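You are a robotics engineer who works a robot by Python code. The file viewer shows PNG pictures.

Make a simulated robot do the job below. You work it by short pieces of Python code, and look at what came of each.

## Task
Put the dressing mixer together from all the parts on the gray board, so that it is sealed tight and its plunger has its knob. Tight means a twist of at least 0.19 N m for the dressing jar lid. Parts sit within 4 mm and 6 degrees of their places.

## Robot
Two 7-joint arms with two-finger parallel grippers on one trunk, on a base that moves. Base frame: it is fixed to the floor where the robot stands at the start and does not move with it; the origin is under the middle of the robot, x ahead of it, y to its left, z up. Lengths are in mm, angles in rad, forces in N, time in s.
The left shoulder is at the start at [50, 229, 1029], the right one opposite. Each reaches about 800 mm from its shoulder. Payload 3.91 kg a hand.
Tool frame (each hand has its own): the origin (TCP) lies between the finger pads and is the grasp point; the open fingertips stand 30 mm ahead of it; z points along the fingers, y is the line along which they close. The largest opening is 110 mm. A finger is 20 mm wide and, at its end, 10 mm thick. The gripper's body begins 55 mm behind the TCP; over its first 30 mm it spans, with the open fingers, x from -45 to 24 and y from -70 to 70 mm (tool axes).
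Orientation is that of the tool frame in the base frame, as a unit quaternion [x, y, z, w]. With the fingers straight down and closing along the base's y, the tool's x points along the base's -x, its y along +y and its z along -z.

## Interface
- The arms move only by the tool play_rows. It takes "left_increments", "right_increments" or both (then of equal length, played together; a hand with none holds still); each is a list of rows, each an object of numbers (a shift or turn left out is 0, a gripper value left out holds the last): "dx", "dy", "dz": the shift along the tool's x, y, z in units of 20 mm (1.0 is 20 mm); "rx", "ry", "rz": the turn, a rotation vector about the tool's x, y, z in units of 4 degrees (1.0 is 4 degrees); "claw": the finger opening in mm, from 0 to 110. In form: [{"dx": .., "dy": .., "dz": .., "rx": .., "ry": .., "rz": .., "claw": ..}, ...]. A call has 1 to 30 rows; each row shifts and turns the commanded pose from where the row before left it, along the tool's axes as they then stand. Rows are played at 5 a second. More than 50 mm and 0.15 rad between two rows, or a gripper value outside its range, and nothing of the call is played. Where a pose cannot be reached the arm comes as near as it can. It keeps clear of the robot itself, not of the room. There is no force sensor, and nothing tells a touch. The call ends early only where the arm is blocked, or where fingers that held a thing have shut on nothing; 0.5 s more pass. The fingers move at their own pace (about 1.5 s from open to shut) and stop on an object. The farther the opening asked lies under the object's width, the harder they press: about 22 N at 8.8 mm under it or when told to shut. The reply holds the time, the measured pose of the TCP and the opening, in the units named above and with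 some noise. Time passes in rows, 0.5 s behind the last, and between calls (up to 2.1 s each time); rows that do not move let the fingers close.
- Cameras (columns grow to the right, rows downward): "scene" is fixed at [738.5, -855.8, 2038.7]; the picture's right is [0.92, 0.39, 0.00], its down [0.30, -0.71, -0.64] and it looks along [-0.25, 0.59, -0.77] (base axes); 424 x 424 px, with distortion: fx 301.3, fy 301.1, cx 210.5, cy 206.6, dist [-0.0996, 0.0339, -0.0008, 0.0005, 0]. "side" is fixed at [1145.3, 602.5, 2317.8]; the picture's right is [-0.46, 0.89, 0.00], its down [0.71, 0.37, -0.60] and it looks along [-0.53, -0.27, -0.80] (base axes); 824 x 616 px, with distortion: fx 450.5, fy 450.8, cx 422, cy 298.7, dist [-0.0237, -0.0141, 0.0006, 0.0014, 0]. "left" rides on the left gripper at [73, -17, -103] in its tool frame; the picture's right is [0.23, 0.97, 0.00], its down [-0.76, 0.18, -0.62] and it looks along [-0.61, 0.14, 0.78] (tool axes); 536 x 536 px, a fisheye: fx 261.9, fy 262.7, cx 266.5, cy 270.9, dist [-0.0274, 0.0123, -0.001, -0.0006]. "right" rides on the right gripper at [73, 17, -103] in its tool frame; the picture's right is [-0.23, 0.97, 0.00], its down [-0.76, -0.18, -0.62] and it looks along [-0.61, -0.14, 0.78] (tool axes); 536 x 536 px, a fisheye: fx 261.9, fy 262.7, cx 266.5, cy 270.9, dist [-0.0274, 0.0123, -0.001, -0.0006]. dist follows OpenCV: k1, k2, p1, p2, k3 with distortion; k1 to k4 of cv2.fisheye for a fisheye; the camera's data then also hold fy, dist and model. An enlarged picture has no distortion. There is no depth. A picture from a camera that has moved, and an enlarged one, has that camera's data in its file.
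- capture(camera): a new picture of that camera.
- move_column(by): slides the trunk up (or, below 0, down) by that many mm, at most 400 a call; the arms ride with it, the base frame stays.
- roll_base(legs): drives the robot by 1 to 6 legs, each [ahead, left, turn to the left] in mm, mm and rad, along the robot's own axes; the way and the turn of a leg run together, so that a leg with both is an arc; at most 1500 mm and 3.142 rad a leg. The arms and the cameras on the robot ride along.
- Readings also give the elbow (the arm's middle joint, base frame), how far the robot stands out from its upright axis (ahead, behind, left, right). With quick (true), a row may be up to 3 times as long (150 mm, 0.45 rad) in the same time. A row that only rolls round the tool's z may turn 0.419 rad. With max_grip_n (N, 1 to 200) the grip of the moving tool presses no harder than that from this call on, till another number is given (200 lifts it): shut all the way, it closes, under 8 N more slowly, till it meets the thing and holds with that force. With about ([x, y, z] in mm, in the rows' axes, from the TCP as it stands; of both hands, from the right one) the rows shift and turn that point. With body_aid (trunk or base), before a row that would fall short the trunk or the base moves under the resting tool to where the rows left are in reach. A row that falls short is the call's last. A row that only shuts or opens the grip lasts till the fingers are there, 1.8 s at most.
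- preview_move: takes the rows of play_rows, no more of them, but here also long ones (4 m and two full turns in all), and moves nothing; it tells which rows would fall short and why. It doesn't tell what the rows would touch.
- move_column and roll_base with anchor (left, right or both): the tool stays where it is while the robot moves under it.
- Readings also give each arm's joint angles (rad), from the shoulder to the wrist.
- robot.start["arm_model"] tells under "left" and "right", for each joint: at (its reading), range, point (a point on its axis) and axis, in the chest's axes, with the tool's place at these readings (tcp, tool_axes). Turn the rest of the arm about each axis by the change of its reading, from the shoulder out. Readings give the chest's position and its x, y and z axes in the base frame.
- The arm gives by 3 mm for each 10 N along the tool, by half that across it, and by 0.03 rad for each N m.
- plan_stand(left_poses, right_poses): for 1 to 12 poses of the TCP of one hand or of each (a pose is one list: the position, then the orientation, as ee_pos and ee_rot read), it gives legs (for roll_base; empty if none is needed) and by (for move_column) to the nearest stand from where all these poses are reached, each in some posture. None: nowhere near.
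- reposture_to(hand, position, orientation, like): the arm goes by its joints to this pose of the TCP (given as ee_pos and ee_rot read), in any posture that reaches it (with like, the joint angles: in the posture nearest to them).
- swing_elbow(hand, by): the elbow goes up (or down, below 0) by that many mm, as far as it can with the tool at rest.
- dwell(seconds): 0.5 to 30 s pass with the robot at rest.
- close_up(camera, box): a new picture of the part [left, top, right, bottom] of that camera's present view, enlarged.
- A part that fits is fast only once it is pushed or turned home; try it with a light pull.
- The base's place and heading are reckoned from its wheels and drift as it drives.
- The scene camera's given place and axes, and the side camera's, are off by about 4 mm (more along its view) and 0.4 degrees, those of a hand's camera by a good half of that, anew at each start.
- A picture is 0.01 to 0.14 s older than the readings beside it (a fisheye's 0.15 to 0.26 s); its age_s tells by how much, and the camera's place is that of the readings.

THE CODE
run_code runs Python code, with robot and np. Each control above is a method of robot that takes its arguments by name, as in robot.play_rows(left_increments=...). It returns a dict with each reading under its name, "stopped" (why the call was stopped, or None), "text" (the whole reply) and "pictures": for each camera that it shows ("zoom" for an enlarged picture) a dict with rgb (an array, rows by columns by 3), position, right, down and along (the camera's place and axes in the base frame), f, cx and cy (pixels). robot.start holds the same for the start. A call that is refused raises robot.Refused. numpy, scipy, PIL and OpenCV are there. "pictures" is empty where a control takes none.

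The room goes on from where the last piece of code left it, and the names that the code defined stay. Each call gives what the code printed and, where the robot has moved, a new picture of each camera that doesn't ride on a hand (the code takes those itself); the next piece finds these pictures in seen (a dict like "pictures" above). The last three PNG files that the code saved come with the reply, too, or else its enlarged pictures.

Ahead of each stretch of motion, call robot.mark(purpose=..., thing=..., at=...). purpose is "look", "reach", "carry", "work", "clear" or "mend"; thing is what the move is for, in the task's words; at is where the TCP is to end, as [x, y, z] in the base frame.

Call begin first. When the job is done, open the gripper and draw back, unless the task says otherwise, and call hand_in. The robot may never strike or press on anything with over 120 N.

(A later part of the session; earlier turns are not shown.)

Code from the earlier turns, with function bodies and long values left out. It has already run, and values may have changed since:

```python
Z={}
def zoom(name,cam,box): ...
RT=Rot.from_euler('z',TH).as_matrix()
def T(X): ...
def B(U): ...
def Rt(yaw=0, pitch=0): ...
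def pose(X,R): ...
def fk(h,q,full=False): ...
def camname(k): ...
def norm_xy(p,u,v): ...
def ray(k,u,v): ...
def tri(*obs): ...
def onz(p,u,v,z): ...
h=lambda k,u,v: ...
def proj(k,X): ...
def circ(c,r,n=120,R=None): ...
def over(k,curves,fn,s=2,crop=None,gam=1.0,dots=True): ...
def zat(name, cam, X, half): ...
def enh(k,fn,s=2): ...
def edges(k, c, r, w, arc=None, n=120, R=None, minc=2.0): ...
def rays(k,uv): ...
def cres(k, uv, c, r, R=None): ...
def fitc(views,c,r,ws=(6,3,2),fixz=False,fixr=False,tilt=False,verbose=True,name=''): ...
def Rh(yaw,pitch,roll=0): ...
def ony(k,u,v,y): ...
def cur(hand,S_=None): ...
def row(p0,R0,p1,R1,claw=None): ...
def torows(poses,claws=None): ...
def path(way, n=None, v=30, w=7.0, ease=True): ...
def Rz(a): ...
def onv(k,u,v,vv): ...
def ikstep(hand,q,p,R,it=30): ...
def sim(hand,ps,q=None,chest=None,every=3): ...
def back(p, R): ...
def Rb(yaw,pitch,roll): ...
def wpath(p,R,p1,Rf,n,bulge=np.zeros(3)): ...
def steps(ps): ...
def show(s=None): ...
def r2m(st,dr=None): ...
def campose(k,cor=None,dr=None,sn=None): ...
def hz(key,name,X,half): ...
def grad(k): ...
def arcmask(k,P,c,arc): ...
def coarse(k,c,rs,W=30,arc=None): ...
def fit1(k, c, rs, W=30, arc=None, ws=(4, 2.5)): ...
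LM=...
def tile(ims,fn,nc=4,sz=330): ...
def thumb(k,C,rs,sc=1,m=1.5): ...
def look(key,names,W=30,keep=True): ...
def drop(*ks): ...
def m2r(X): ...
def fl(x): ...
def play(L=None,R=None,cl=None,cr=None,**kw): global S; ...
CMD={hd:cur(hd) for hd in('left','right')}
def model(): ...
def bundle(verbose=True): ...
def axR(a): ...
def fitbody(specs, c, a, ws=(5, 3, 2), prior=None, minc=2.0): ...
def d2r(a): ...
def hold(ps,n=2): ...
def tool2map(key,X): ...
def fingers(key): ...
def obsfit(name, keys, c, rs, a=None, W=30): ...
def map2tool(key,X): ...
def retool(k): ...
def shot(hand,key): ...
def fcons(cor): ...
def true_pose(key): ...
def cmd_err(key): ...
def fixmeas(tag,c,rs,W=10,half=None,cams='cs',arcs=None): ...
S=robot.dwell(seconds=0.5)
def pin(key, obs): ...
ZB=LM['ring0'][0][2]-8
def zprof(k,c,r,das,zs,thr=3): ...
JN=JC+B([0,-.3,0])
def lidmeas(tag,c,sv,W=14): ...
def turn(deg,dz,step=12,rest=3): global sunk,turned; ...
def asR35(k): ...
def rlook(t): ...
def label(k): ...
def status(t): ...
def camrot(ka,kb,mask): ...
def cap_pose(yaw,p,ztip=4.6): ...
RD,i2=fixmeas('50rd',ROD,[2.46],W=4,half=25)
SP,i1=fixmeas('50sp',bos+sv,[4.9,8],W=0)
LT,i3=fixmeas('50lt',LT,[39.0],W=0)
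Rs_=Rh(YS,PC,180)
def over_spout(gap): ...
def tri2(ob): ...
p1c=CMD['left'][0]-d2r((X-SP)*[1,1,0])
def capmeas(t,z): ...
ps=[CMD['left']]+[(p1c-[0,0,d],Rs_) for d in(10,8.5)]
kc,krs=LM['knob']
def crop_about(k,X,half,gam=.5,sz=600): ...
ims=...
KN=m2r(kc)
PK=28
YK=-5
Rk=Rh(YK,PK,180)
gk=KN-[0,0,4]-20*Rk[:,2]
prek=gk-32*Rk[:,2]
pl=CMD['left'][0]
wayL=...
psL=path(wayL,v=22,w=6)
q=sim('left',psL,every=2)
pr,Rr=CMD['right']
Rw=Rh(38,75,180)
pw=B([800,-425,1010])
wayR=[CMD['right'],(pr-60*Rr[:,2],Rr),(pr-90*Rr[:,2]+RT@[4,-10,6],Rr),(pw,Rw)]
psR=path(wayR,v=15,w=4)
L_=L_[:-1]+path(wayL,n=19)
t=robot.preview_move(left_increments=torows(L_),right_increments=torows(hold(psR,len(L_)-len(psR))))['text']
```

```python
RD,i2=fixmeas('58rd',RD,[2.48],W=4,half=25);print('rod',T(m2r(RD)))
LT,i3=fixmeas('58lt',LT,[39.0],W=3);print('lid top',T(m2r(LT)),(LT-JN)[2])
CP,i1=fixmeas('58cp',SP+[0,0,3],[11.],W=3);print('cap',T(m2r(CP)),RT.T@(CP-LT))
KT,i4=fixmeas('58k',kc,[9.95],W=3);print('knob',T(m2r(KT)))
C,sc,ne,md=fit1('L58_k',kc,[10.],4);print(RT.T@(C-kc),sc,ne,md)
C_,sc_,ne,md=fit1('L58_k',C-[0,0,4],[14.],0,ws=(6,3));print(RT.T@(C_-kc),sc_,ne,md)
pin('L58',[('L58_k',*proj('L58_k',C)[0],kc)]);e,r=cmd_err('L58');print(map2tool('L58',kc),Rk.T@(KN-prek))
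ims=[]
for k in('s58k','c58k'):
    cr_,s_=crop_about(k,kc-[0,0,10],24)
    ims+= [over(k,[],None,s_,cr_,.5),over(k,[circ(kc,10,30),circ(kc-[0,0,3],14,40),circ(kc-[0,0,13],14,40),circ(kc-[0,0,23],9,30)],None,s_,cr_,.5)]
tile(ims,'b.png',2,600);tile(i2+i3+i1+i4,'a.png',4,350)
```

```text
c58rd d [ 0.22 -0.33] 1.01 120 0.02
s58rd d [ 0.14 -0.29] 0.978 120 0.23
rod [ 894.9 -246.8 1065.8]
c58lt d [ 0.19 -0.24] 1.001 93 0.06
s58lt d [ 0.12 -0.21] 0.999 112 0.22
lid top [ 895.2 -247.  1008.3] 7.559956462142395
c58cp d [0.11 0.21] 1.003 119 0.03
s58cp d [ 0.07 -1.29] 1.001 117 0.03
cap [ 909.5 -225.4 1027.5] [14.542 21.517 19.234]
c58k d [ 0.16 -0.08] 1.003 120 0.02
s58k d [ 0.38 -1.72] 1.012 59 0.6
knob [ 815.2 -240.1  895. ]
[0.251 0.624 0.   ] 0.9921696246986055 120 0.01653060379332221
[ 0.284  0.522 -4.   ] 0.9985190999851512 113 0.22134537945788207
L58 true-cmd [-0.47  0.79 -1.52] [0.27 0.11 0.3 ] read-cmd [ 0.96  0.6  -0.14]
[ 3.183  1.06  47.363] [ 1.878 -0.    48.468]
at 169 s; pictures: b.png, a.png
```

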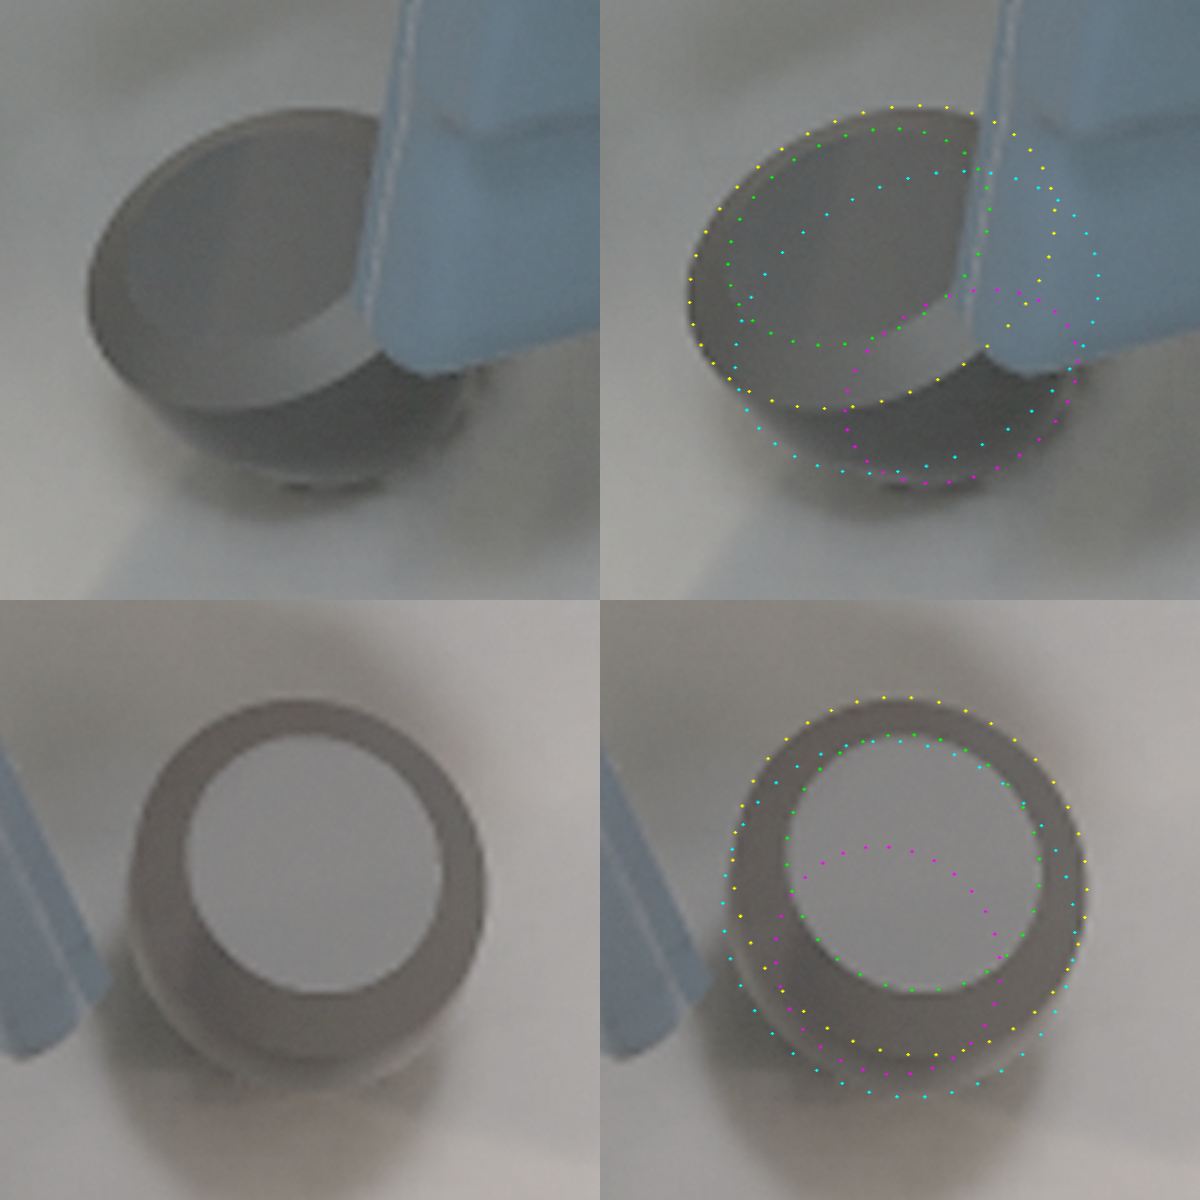

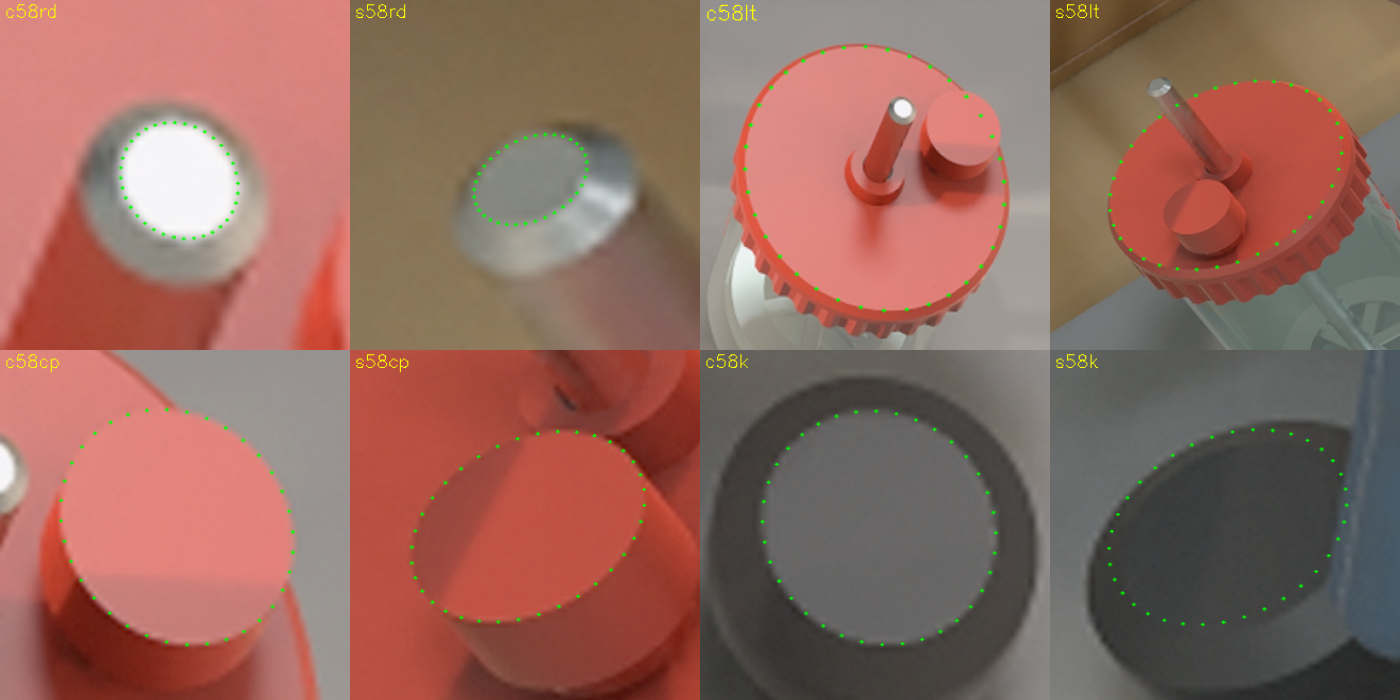

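```python
gk=KN-[0,0,5.5]-20*Rk[:,2];gkc=gk-e
ps=path([CMD['left'],(gkc,Rk)],n=4)
robot.mark(purpose='reach',thing='plunger knob',at=fl(gkc))
play(L=hold(ps,3),cl=[48]*5+[0])
shot('left','L59');k=hz('L59','k',kc,24);C,sc,ne,md=fit1(k,kc,[9.93],4,ws=(6,4,2.5));knT=map2tool('L59',C);print(sc,ne,md,knT)
zat('c59','scene',kc,45);zat('s59','side',kc,45)
tile([Z['L59']['rgb'],over(k,[circ(C,9.93*sc,30),circ(C-[0,0,3.3],14*sc,40)],None,1,None,.5),Z['c59']['rgb'],Z['s59']['rgb']],'a.png',2,550)
```

```text
t 171.2 stopped None
left T[ 807.  -240.1  908.8] grip 27.1 q [1.784, 0.684, -2.091, 1.766, -2.005, 1.056, 1.468] elbow [ 627.8   26.8 1194.2] | err [ 1.13 -0.68  1.58] rot [0.14 0.14 0.18]
right T[ 800.  -427.3 1008.8] grip 109.7 q [1.564, 0.517, -1.85, 1.574, -0.192, -0.106, -1.354] elbow [ 433.3 -723.2 1142.7] | err [-0.02 -2.33 -1.2 ] rot [ 0.06  0.11 -0.17]
chest [ 223.6 -278.  1148.5] [136.1, -329.3, -0.566]
{"left joints allow a turn about the tool's z of": [4.538, -1.745]}
1.0025986000071567 120 0.01374099272820855 [ 1.938 -0.029 16.286]
at 171 s; pictures: scene, side, a.png
```

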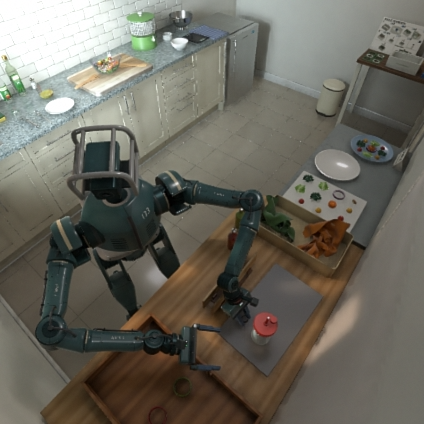

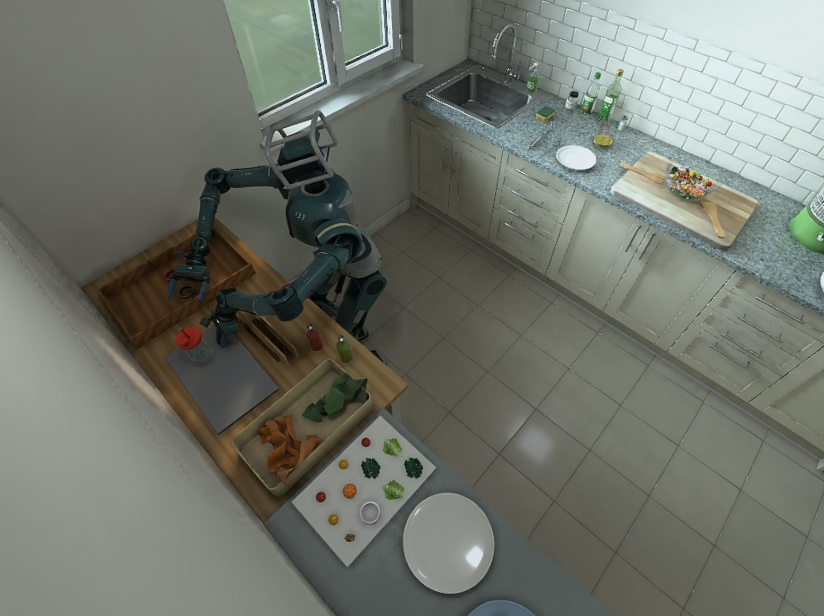

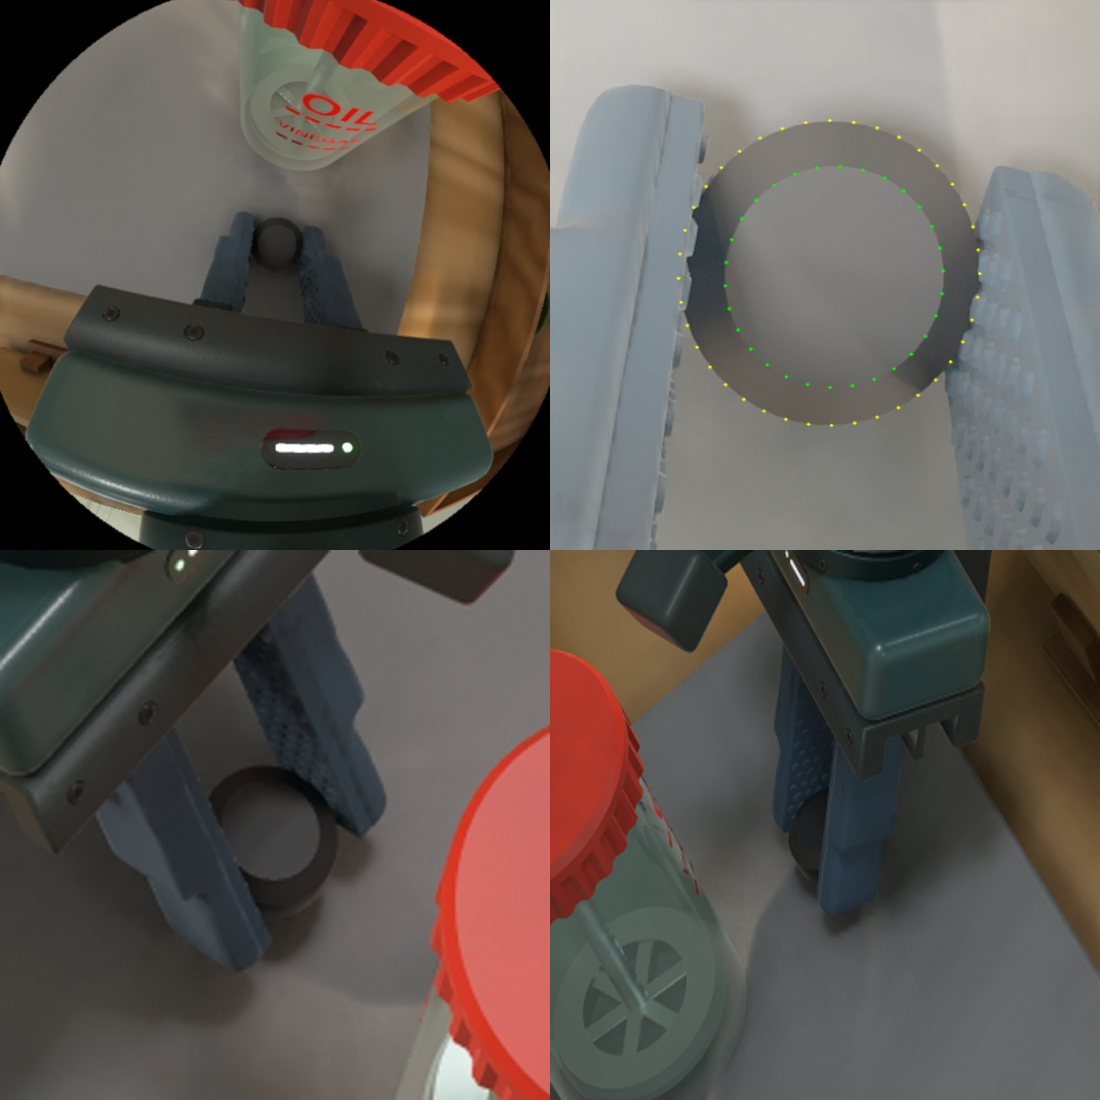

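```python
RDr=m2r(RD);p2=RDr+[0,0,23+4]-Rk@knT
way=[CMD['left'],(gkc+RT@[-3,0,70],Rk),(gkc+RT@[2,-1,150],Rk),(p2+RT@[-50,4,2],Rk),(p2+RT@[-14,1,8],Rk),(p2,Rk)]
ps=path(way,v=24);print(len(ps));sim('left',ps,every=1)
t=robot.preview_move(left_increments=torows(ps))['text'];print(t);assert 'every row' in t
robot.mark(purpose='carry',thing='plunger knob',at=fl(p2))
play(L=hold(ps,3))
shot('left','L60');hz('L60','k',RD+[0,0,27],24);hz('L60','lid',LT,48)
shot('right','R60');hz('R60','k',RD+[0,0,8],24)
zat('s60','side',RD+[0,0,10],35);zat('c60','scene',RD+[0,0,20],35)
tile([over(k,[],None,1,None,.7) for k in('L60_k','L60_lid','R60_k','s60','c60','R60')],'a.png',3,520)
```

```text
14
0 [ 1.78  0.68 -2.09  1.77 -2.01  1.05  1.47] err 0.0 tcp [ 806. -240.  907.] elbow [ 627.   30. 1192.] D 418
1 [ 1.8   0.69 -2.09  1.78 -1.99  1.06  1.46] err 0.0 tcp [ 805. -239.  915.] elbow [ 626.   32. 1196.] D 416
2 [ 1.83  0.7  -2.07  1.79 -1.96  1.09  1.44] err 0.0 tcp [ 804. -239.  931.] elbow [ 624.   35. 1203.] D 413
3 [ 1.88  0.71 -2.05  1.8  -1.91  1.12  1.41] err 0.0 tcp [ 803. -239.  955.] elbow [ 620.   39. 1214.] D 410
4 [ 1.92  0.72 -2.03  1.81 -1.86  1.16  1.38] err 0.0 tcp [ 803. -240.  978.] elbow [ 616.   42. 1224.] D 409
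5 [ 1.96  0.72 -2.01  1.8  -1.81  1.19  1.34] err 0.0 tcp [ 803. -240. 1002.] elbow [ 612.   44. 1234.] D 410
6 [ 2.    0.72 -1.99  1.79 -1.76  1.23  1.31] err 0.0 tcp [ 805. -240. 1026.] elbow [ 609.   44. 1243.] D 413
7 [ 2.04  0.72 -1.97  1.76 -1.71  1.26  1.27] err 0.0 tcp [ 807. -240. 1050.] elbow [ 606.   44. 1252.] D 419
8 [ 2.07  0.71 -1.94  1.72 -1.67  1.29  1.22] err 0.0 tcp [ 812. -241. 1074.] elbow [ 603.   42. 1260.] D 428
9 [ 2.09  0.68 -1.92  1.65 -1.62  1.32  1.15] err 0.0 tcp [ 824. -241. 1098.] elbow [ 603.   36. 1268.] D 444
10 [ 2.09  0.66 -1.91  1.56 -1.6   1.33  1.09] err 0.0 tcp [ 840. -242. 1110.] elbow [ 605.   28. 1270.] D 462
11 [ 2.06  0.61 -1.91  1.43 -1.58  1.32  1.01] err 0.0 tcp [ 864. -244. 1114.] elbow [ 610.   14. 1268.] D 486
12 [ 2.04  0.58 -1.9   1.36 -1.58  1.3   0.97] err 0.0 tcp [ 879. -246. 1112.] elbow [ 614.    6. 1265.] D 499
13 [ 2.03  0.57 -1.91  1.33 -1.58  1.29  0.96] err 0.0 tcp [ 886. -246. 1106.] elbow [ 617.    2. 1261.] D 504
every row is in reach
t 174.5 stopped None
left T[ 886.2 -247.8 1107.7] grip 27.1 q [2.025, 0.571, -1.906, 1.325, -1.578, 1.297, 0.955] elbow [ 615.4    1.2 1260.7] | err [ 0.68 -1.74  1.41] rot [0.11 0.13 0.29]
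right T[ 800.  -427.2 1008.9] grip 109.7 q [1.566, 0.517, -1.85, 1.574, -0.192, -0.106, -1.354] elbow [ 433.3 -723.2 1142.7] | err [ 0.05 -2.2  -1.1 ] rot [ 0.06  0.11 -0.17]
chest [ 223.5 -278.8 1149.8] [136.1, -329.3, -0.566]
{"left joints allow a turn about the tool's z of": [3.84, -1.92]}
at 175 s; pictures: scene, side, a.png
```

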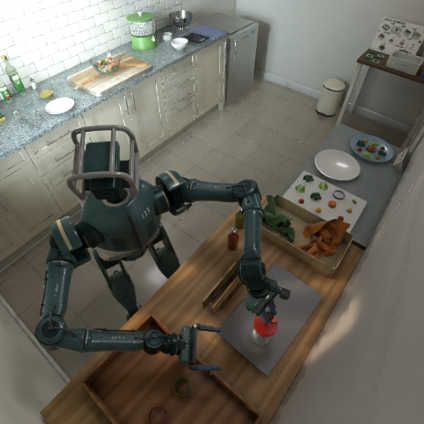

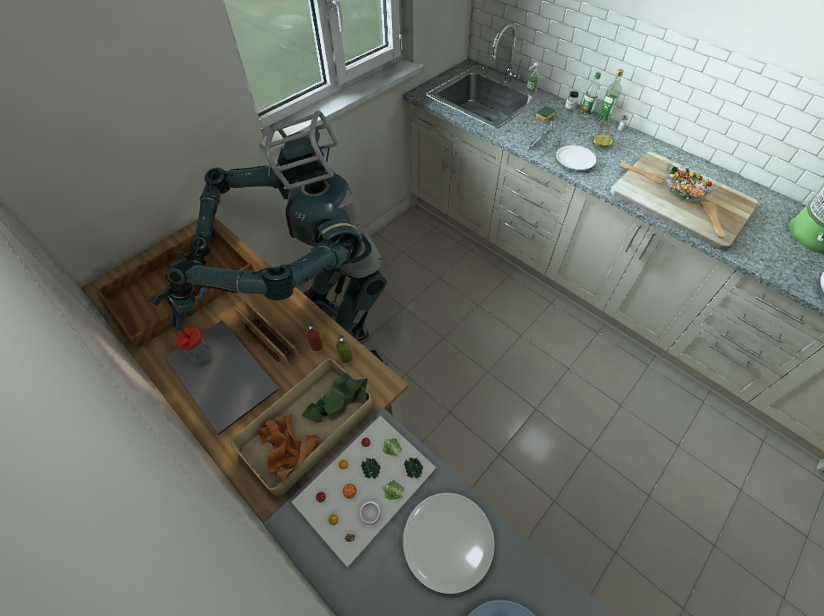

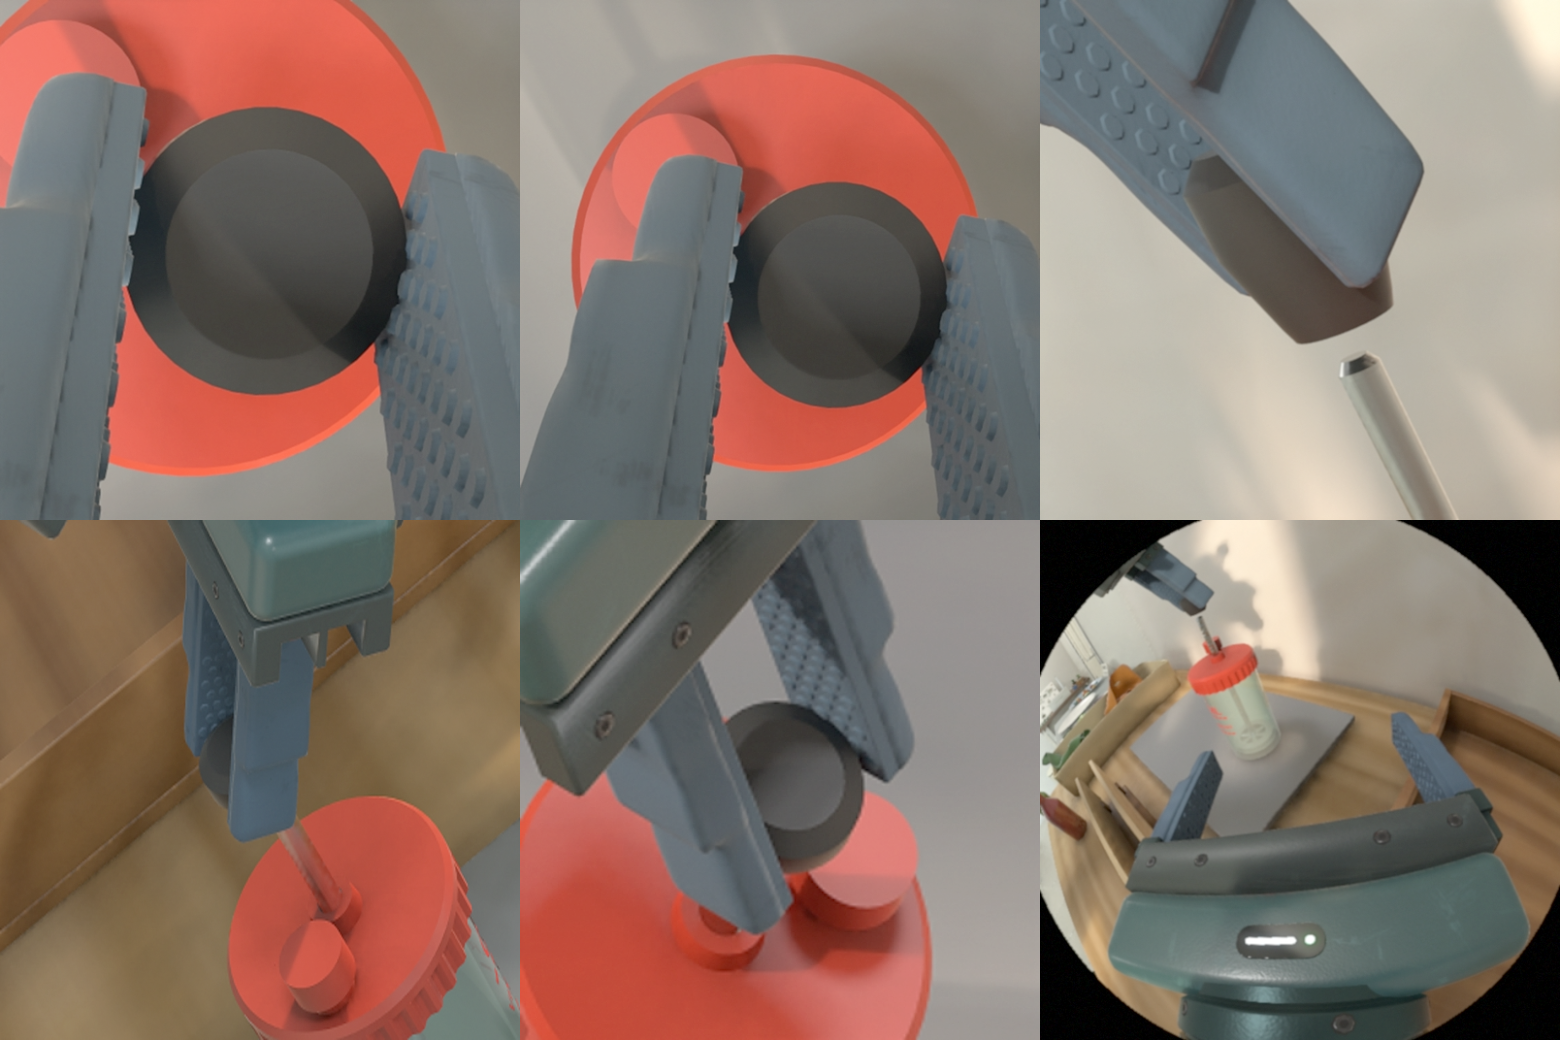

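```python
C1,s1,n1,m1=fit1('L60_lid',LT,[39.0],3,ws=(5,3,2));print(RT.T@(C1-LT),s1,n1,m1)
C1b,s1b,n1,m1=fit1('L60_lid',C1-[0,0,3],[40.9],0,ws=(4,3,2));print(RT.T@(C1b-LT),s1b,n1,m1)
pin('L60',[('L60_lid',*proj('L60_lid',C1)[0],LT)]);cmd_err('L60')
kt=tool2map('L60',knT)[0];print('pred',RT.T@(kt-RD))
C3,s3,n3,m3=fit1('L60_k',kt,[9.93],0,ws=(8,4,2.5));print(RT.T@(C3-RD),s3,n3,m3)
C3b,s3b,n3,m3=fit1('L60_k',kt-[0,0,3.3],[14.],0,ws=(8,4,2.5));print('ridge',RT.T@(C3b-RD),s3b,n3,m3)
C4,s4,n4,m4=fit1('c60',kt,[9.95],2,ws=(5,3,2));print(RT.T@(C4-RD),s4,n4,m4)
X,res=tri2([('L60_k',C3),('c60',C4)]);print('tri',RT.T@(X-RD),res)
hz('R60','lid',LT,48);Cr,sr,nr,mr=fit1('R60_lid',LT,[39.0],6,ws=(5,3,2));print('R lid',RT.T@(Cr-LT),sr,nr,mr);pin('R60',[('R60_lid',*proj('R60_lid',Cr)[0],LT)])
def kcv(X): return [circ(X,9.95,30),circ(X-[0,0,3.3],14,40),circ(X-[0,0,23],9.5,30),circ(RD,2.48,12),circ(RD-[0,0,2],4,16)]
tile([over('L60_lid',[circ(LT,39,90)]+kcv(X)[:2],None,2),over('c60',kcv(X)[:2],None,2),over('R60_k',kcv(X),None,2),over('R60_lid',[circ(LT,39,90),circ(CP,11,30),circ(CP-[0,0,13],11,30)],None,2)],'a.png',2,800)
```

```text
[0.381 0.4   0.   ] 0.9963976132182637 87 0.1006577344951575
[ 0.354  0.366 -3.   ] 0.9990018542589277 91 0.0189537727638015
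L60 true-cmd [ 1.   -1.2   0.39] [0.09 0.2  0.23] read-cmd [ 0.68 -1.74  1.41]
pred [ 0.949 -1.154 27.358]
[ 0.947 -1.211 27.358] 1.0039243712693302 120 0.2433489720364307
ridge [ 0.903 -1.238 24.058] 0.99890777944916 109 0.03625248887292415
[ 1.252 -1.02  27.358] 0.9927693812227372 102 0.2790891227075505
tri [ 1.121 -1.162 27.721] [0.15, 0.15]
R lid [0.068 1.671 0.   ] 1.0012501401721687 110 0.21431028275056058
at 175 s; pictures: a.png
```

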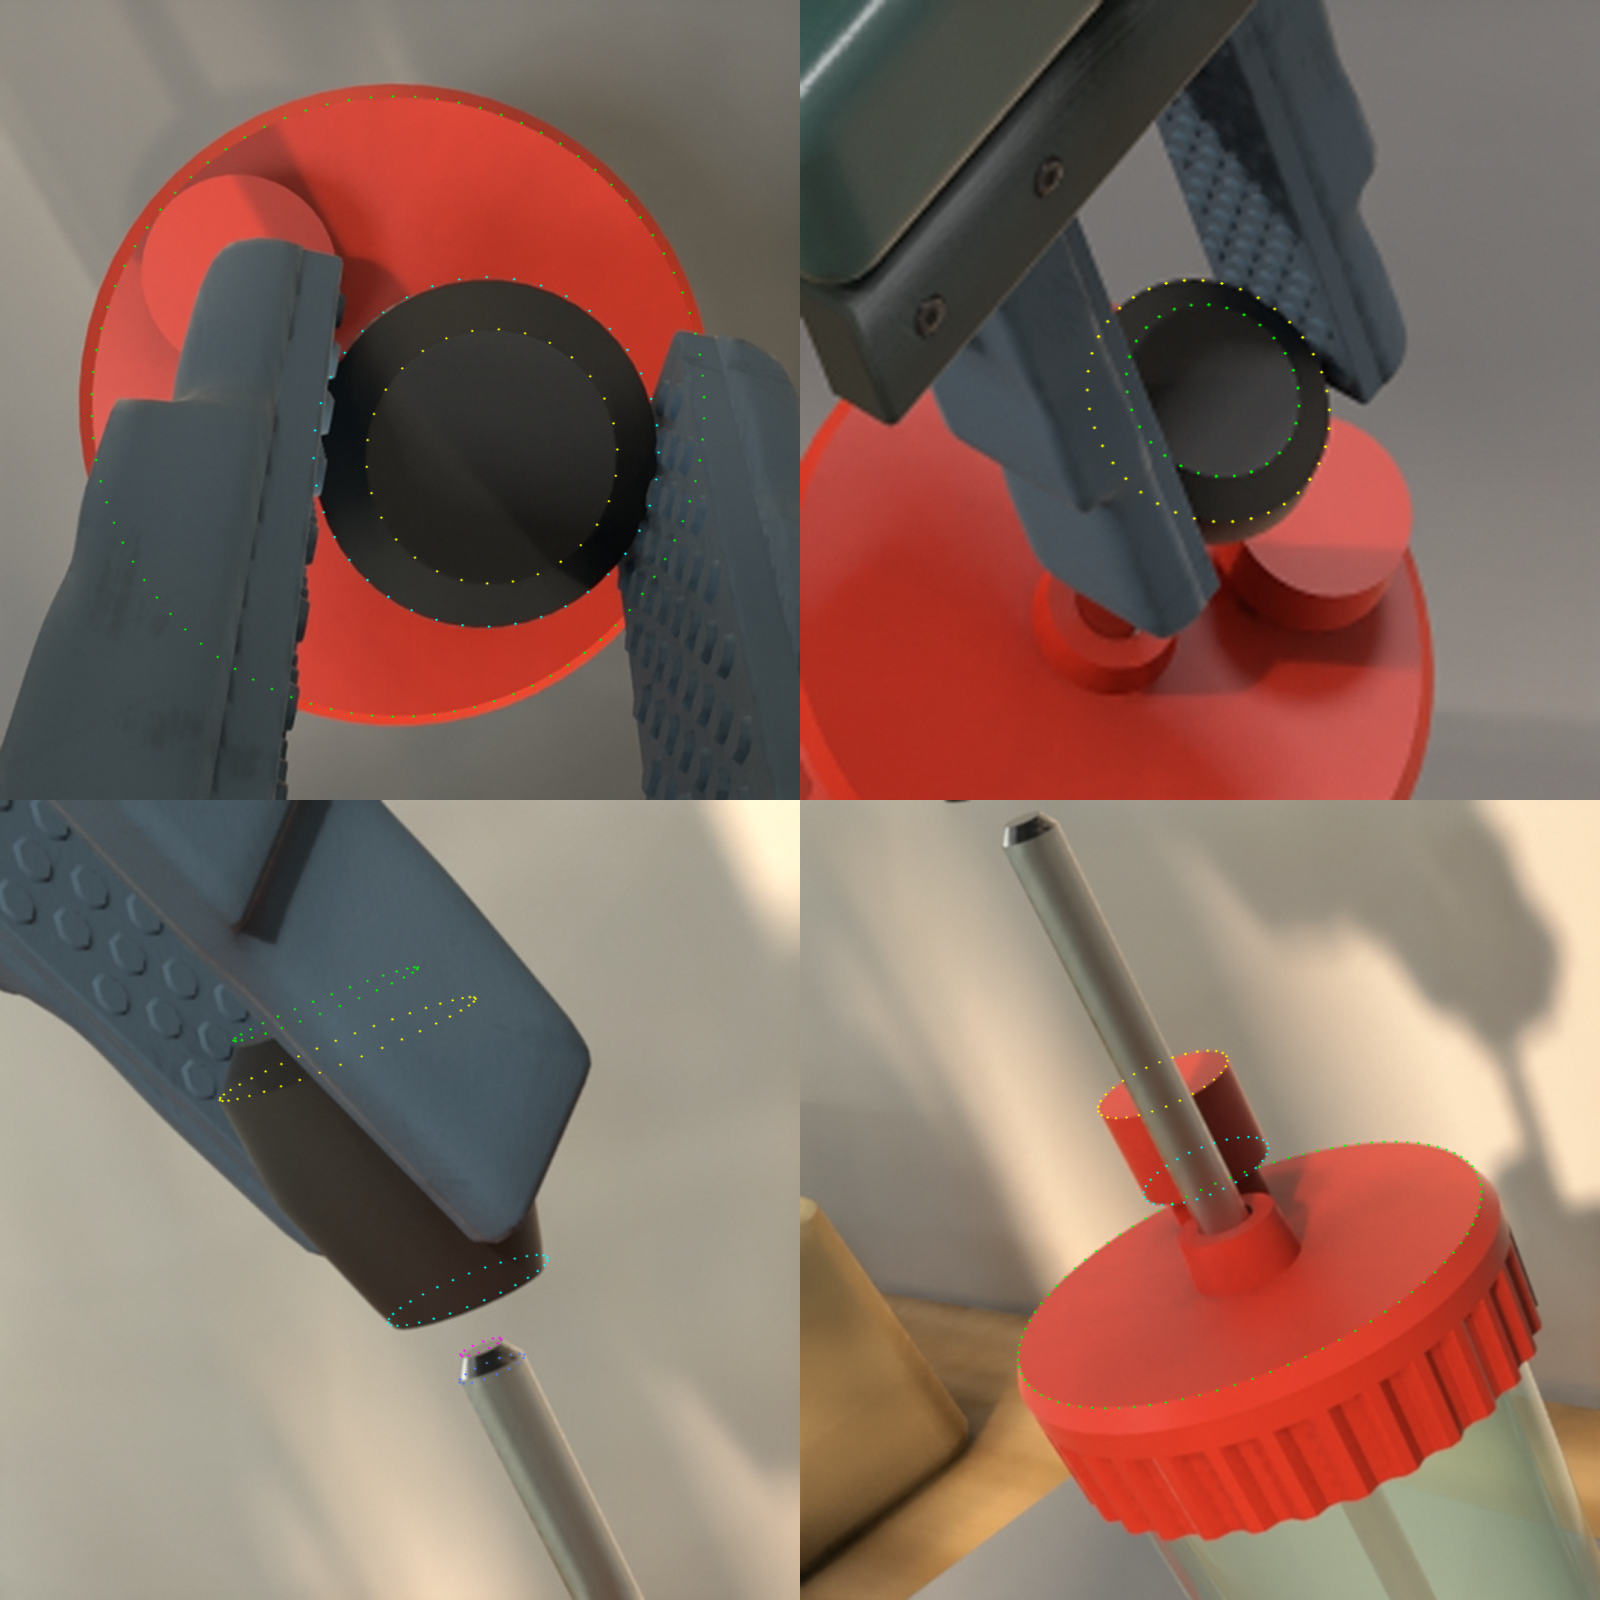

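```python
p2c=CMD['left'][0]-d2r(RT@[1.05,-1.15,0])
ps=[CMD['left']]+[(p2c-[0,0,d],Rk) for d in(1,3,6,10,14,16.5)]
robot.mark(purpose='work',thing='plunger knob',at=fl(ps[-1][0]))
play(L=hold(ps,2))
def knmeas(t,z):
    key=f'L{t}';shot('left',key);hz(key,'k',RD+[0,0,z],24);hz(key,'lid',LT,48)
    C1,s1,n1,m1=fit1(key+'_lid',LT-[0,0,3],[40.9],0,ws=(10,5,3,2));pin(key,[(key+'_lid',*proj(key+'_lid',C1)[0],LT-[0,0,3])])
    kt=tool2map(key,knT)[0];C3,s3,n3,m3=fit1(key+'_k',kt,[9.93],0,ws=(8,4,2.5))
    print('knob top over rod top, by hand',(RT.T@(kt-RD)).round(2),'in hand shift',(RT.T@(C3-kt)).round(2),round(s3,4),'lid scale',round(s1,4),n1,round(m1,2))
    k=hz('R60',f'k{t}',RD+[0,0,2],24)
    if t!=61:
        for f_ in('position','right','down','along'):Z[k][f_]=Z['R60_k61'][f_]
        Z[k].pop('M',None)
    zprof(k,RD,9.0,(-50,-35,35,50),np.arange(2,-22,-.1),25)
    tile([over(key+'_lid',[circ(LT,39,90)]+kcv(kt)[:2],None,2),over(k,kcv(kt)[:3],None,2)],'a.png',2,700)
knmeas(61,11)
```

```text
t 176.2 stopped None
left T[ 885.9 -244.8 1092.9] grip 27.1 q [2.005, 0.592, -1.915, 1.361, -1.604, 1.269, 0.979] elbow [ 621.9    6.6 1256.7] | err [1.43 0.05 3.11] rot [ 0.02 -0.1   0.27]
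right T[ 799.8 -427.4 1009. ] grip 109.7 q [1.564, 0.517, -1.85, 1.574, -0.192, -0.106, -1.354] elbow [ 433.3 -723.2 1142.7] | err [-0.21 -2.38 -1.  ] rot [ 0.06  0.11 -0.17]
chest [ 223.2 -278.9 1149.8] [136.1, -329.3, -0.566]
{"left joints allow a turn about the tool's z of": [3.84, -1.92]}
knob top over rod top, by hand [-0.07  0.98 12.92] in hand shift [ 0.01 -0.06  0.  ] 1.0034 lid scale 1.0036 91 0.02
R60_k61 9.0 -50 [(-11.1, 106)]
R60_k61 9.0 -35 [(-11.0, 106)]
R60_k61 9.0 35 [(-7.7, -25), (-10.7, 99)]
R60_k61 9.0 50 [(-10.6, 76)]
at 176 s; pictures: scene, side, a.png
```

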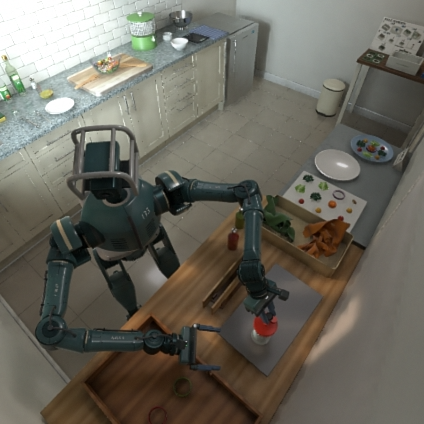

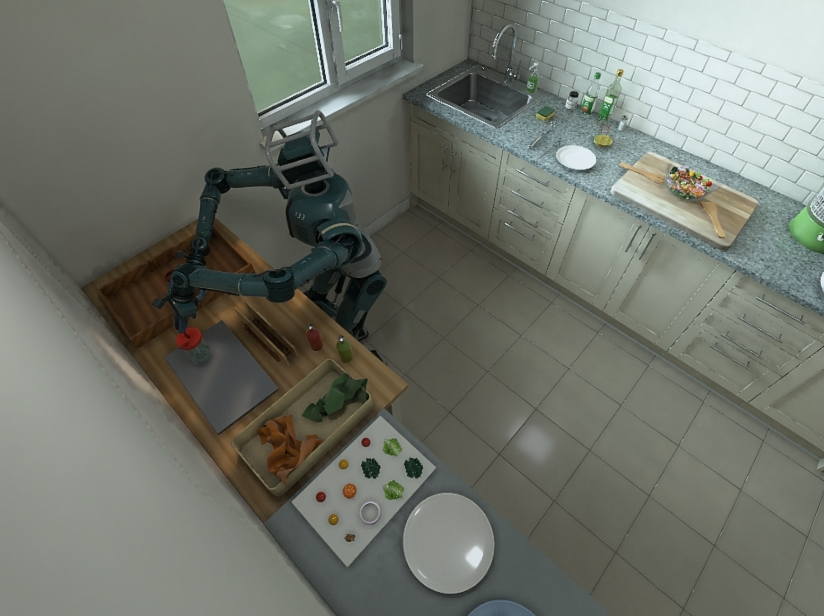

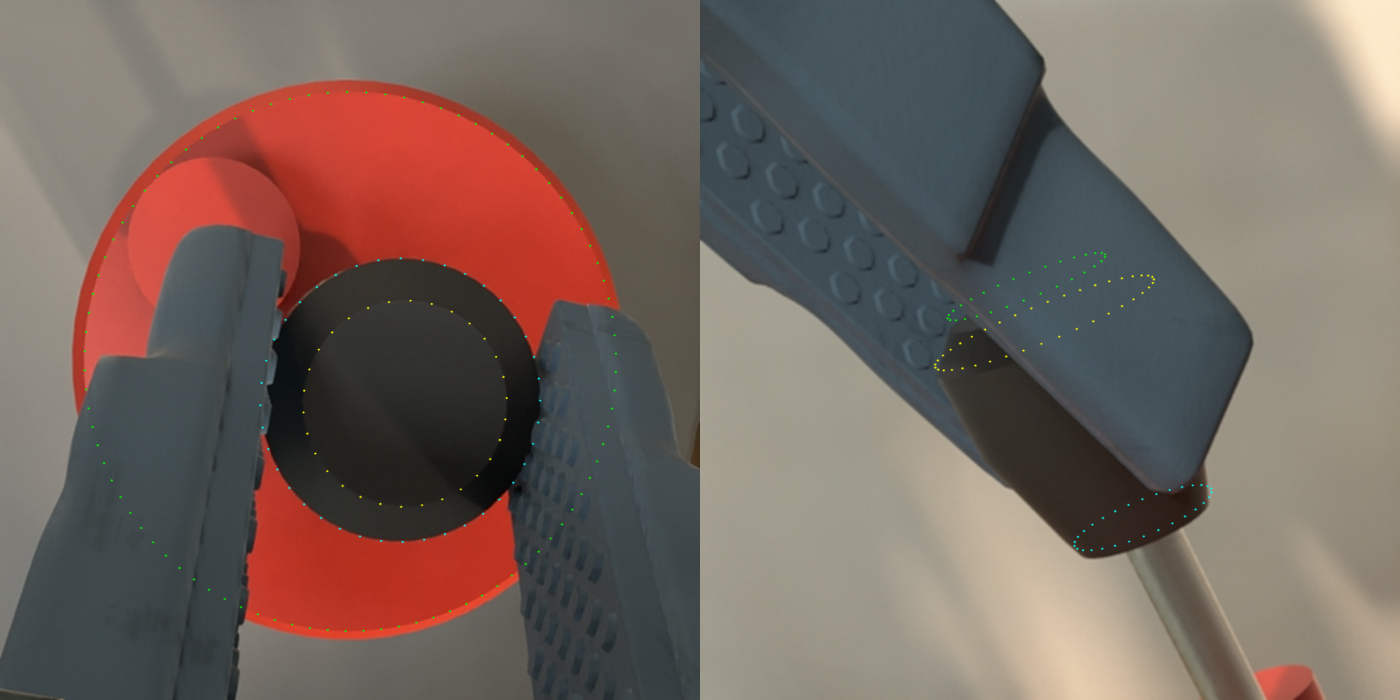

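```python
def kp(d): return (p2c-[0,0,d]+RT@[0.15*max(d-15.5,0),-0.6,0],Rk)
ps=[CMD['left']]+[kp(d) for d in(18,20,21.5)]
robot.mark(purpose='work',thing='plunger knob',at=fl(ps[-1][0]))
play(L=hold(ps,2));knmeas(62,10)
```

```text
t 177.3 stopped None
left T[ 885.8 -244.9 1091.7] grip 27.1 q [2.002, 0.588, -1.915, 1.361, -1.609, 1.265, 0.984] elbow [ 619.3    4.7 1252.1] | err [0.44 0.62 6.91] rot [ 0.01 -0.24  0.37]
right T[ 800.5 -425.6 1008.2] grip 109.7 q [1.564, 0.517, -1.85, 1.574, -0.192, -0.106, -1.354] elbow [ 433.3 -723.2 1142.7] | err [ 0.53 -0.61 -1.8 ] rot [ 0.13 -0.04 -0.17]
chest [ 223.9 -279.  1149.7] [136.1, -329.2, -0.566]
{"left joints allow a turn about the tool's z of": [3.84, -1.92]}
knob top over rod top, by hand [-0.37  0.17 10.92] in hand shift [ 0.03 -0.05  0.  ] 1.0036 lid scale 0.9978 92 0.02
R60_k62 9.0 -50 [(-12.4, 107)]
R60_k62 9.0 -35 [(-12.4, 105)]
R60_k62 9.0 35 [(-9.2, -33), (-12.4, 105)]
R60_k62 9.0 50 [(-12.4, 96)]
at 177 s; pictures: scene, side, a.png
```

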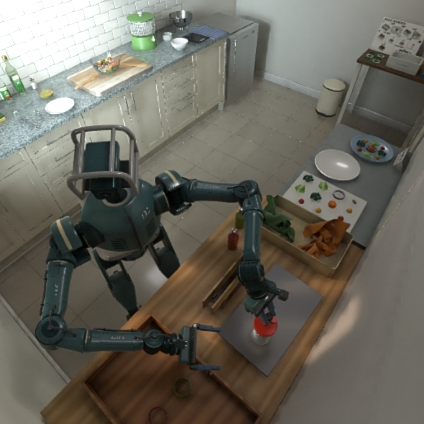

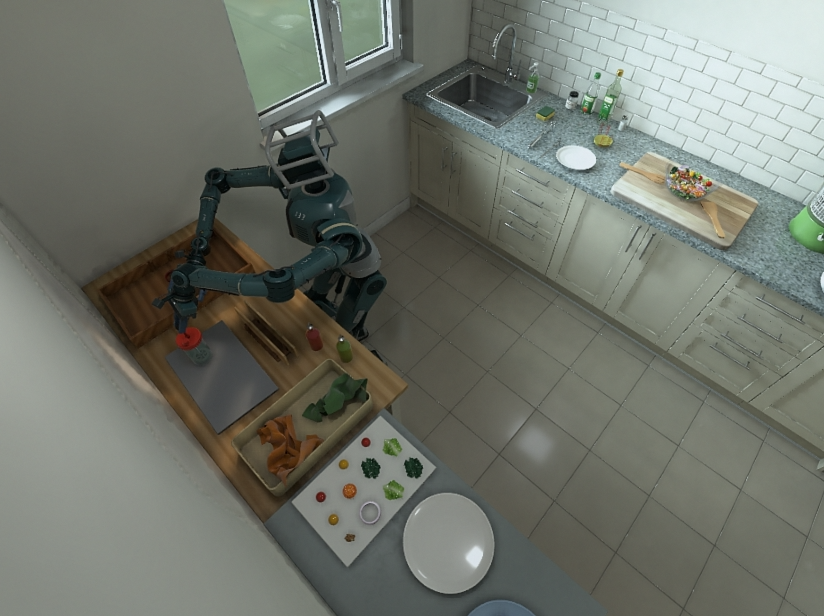

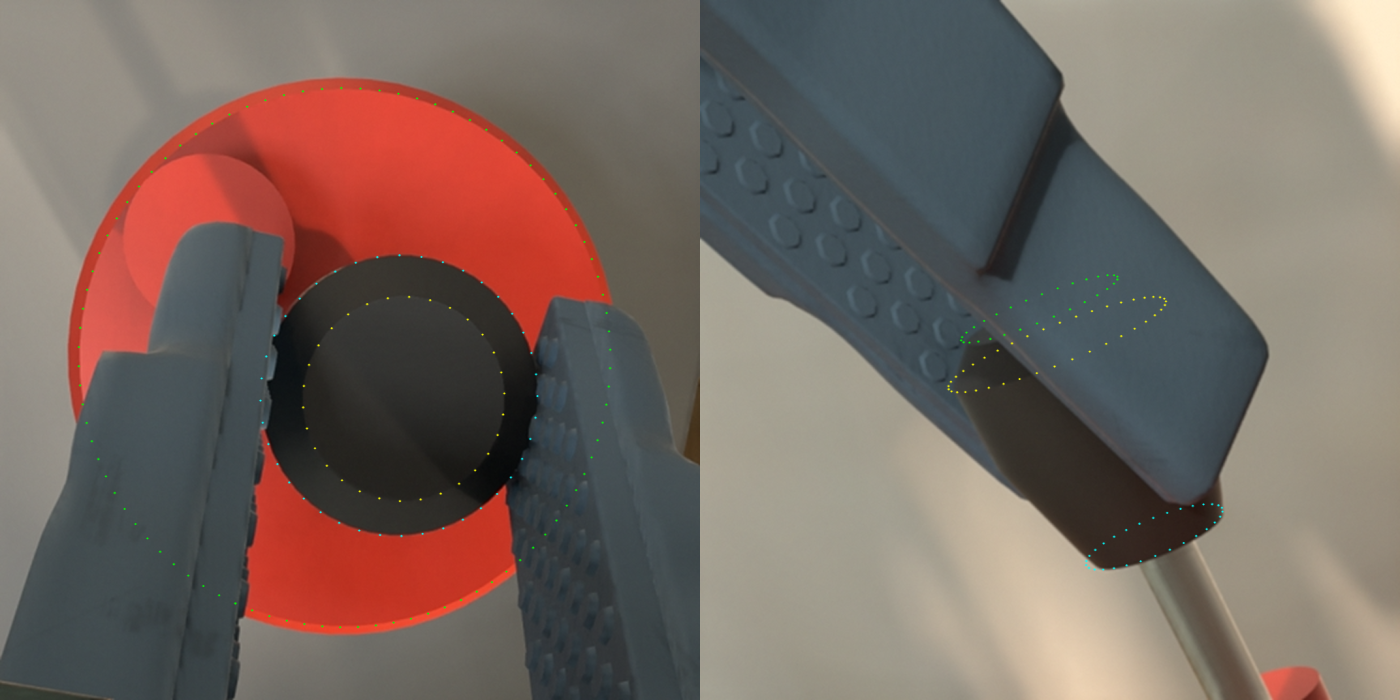

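```python
ps=[CMD['left']]+[kp(d) for d in(23.3,24.8)]
robot.mark(purpose='work',thing='plunger knob',at=fl(ps[-1][0]))
play(L=hold(ps,1));knmeas(63,10)
k=hz('R60','disc63',np.array([LT[0],LT[1],ZB+15]),45);zat('s63d','side',np.array([LT[0],LT[1],ZB+15]),50)
tile([Z[k]['rgb'],Z['s63d']['rgb']],'b.png',2,600)
```

```text
t 178.1 stopped None
left T[ 886.  -244.9 1091.6] grip 27.1 q [2.0, 0.59, -1.916, 1.365, -1.614, 1.262, 0.988] elbow [ 619.3    4.7 1252.1] | err [ 0.07  0.55 10.11] rot [-0.07 -0.58  0.35]
right T[ 800.  -426.4 1009.6] grip 109.7 q [1.566, 0.515, -1.85, 1.573, -0.192, -0.105, -1.354] elbow [ 434.9 -723.  1143.9] | err [ 0.02 -1.38 -0.4 ] rot [ 0.16 -0.13 -0.34]
chest [ 223.4 -278.9 1149.8] [136.1, -329.3, -0.566]
{"left joints allow a turn about the tool's z of": [3.84, -1.92]}
knob top over rod top, by hand [-0.23  0.24 11.02] in hand shift [ 0.1  -0.03  0.  ] 1.0025 lid scale 0.9986 93 0.03
R60_k63 9.0 -50 [(-12.4, 111)]
R60_k63 9.0 -35 [(-12.4, 107)]
R60_k63 9.0 35 [(-9.1, -31), (-12.6, 107)]
R60_k63 9.0 50 [(-12.6, 103)]
at 178 s; pictures: scene, side, a.png, b.png
```

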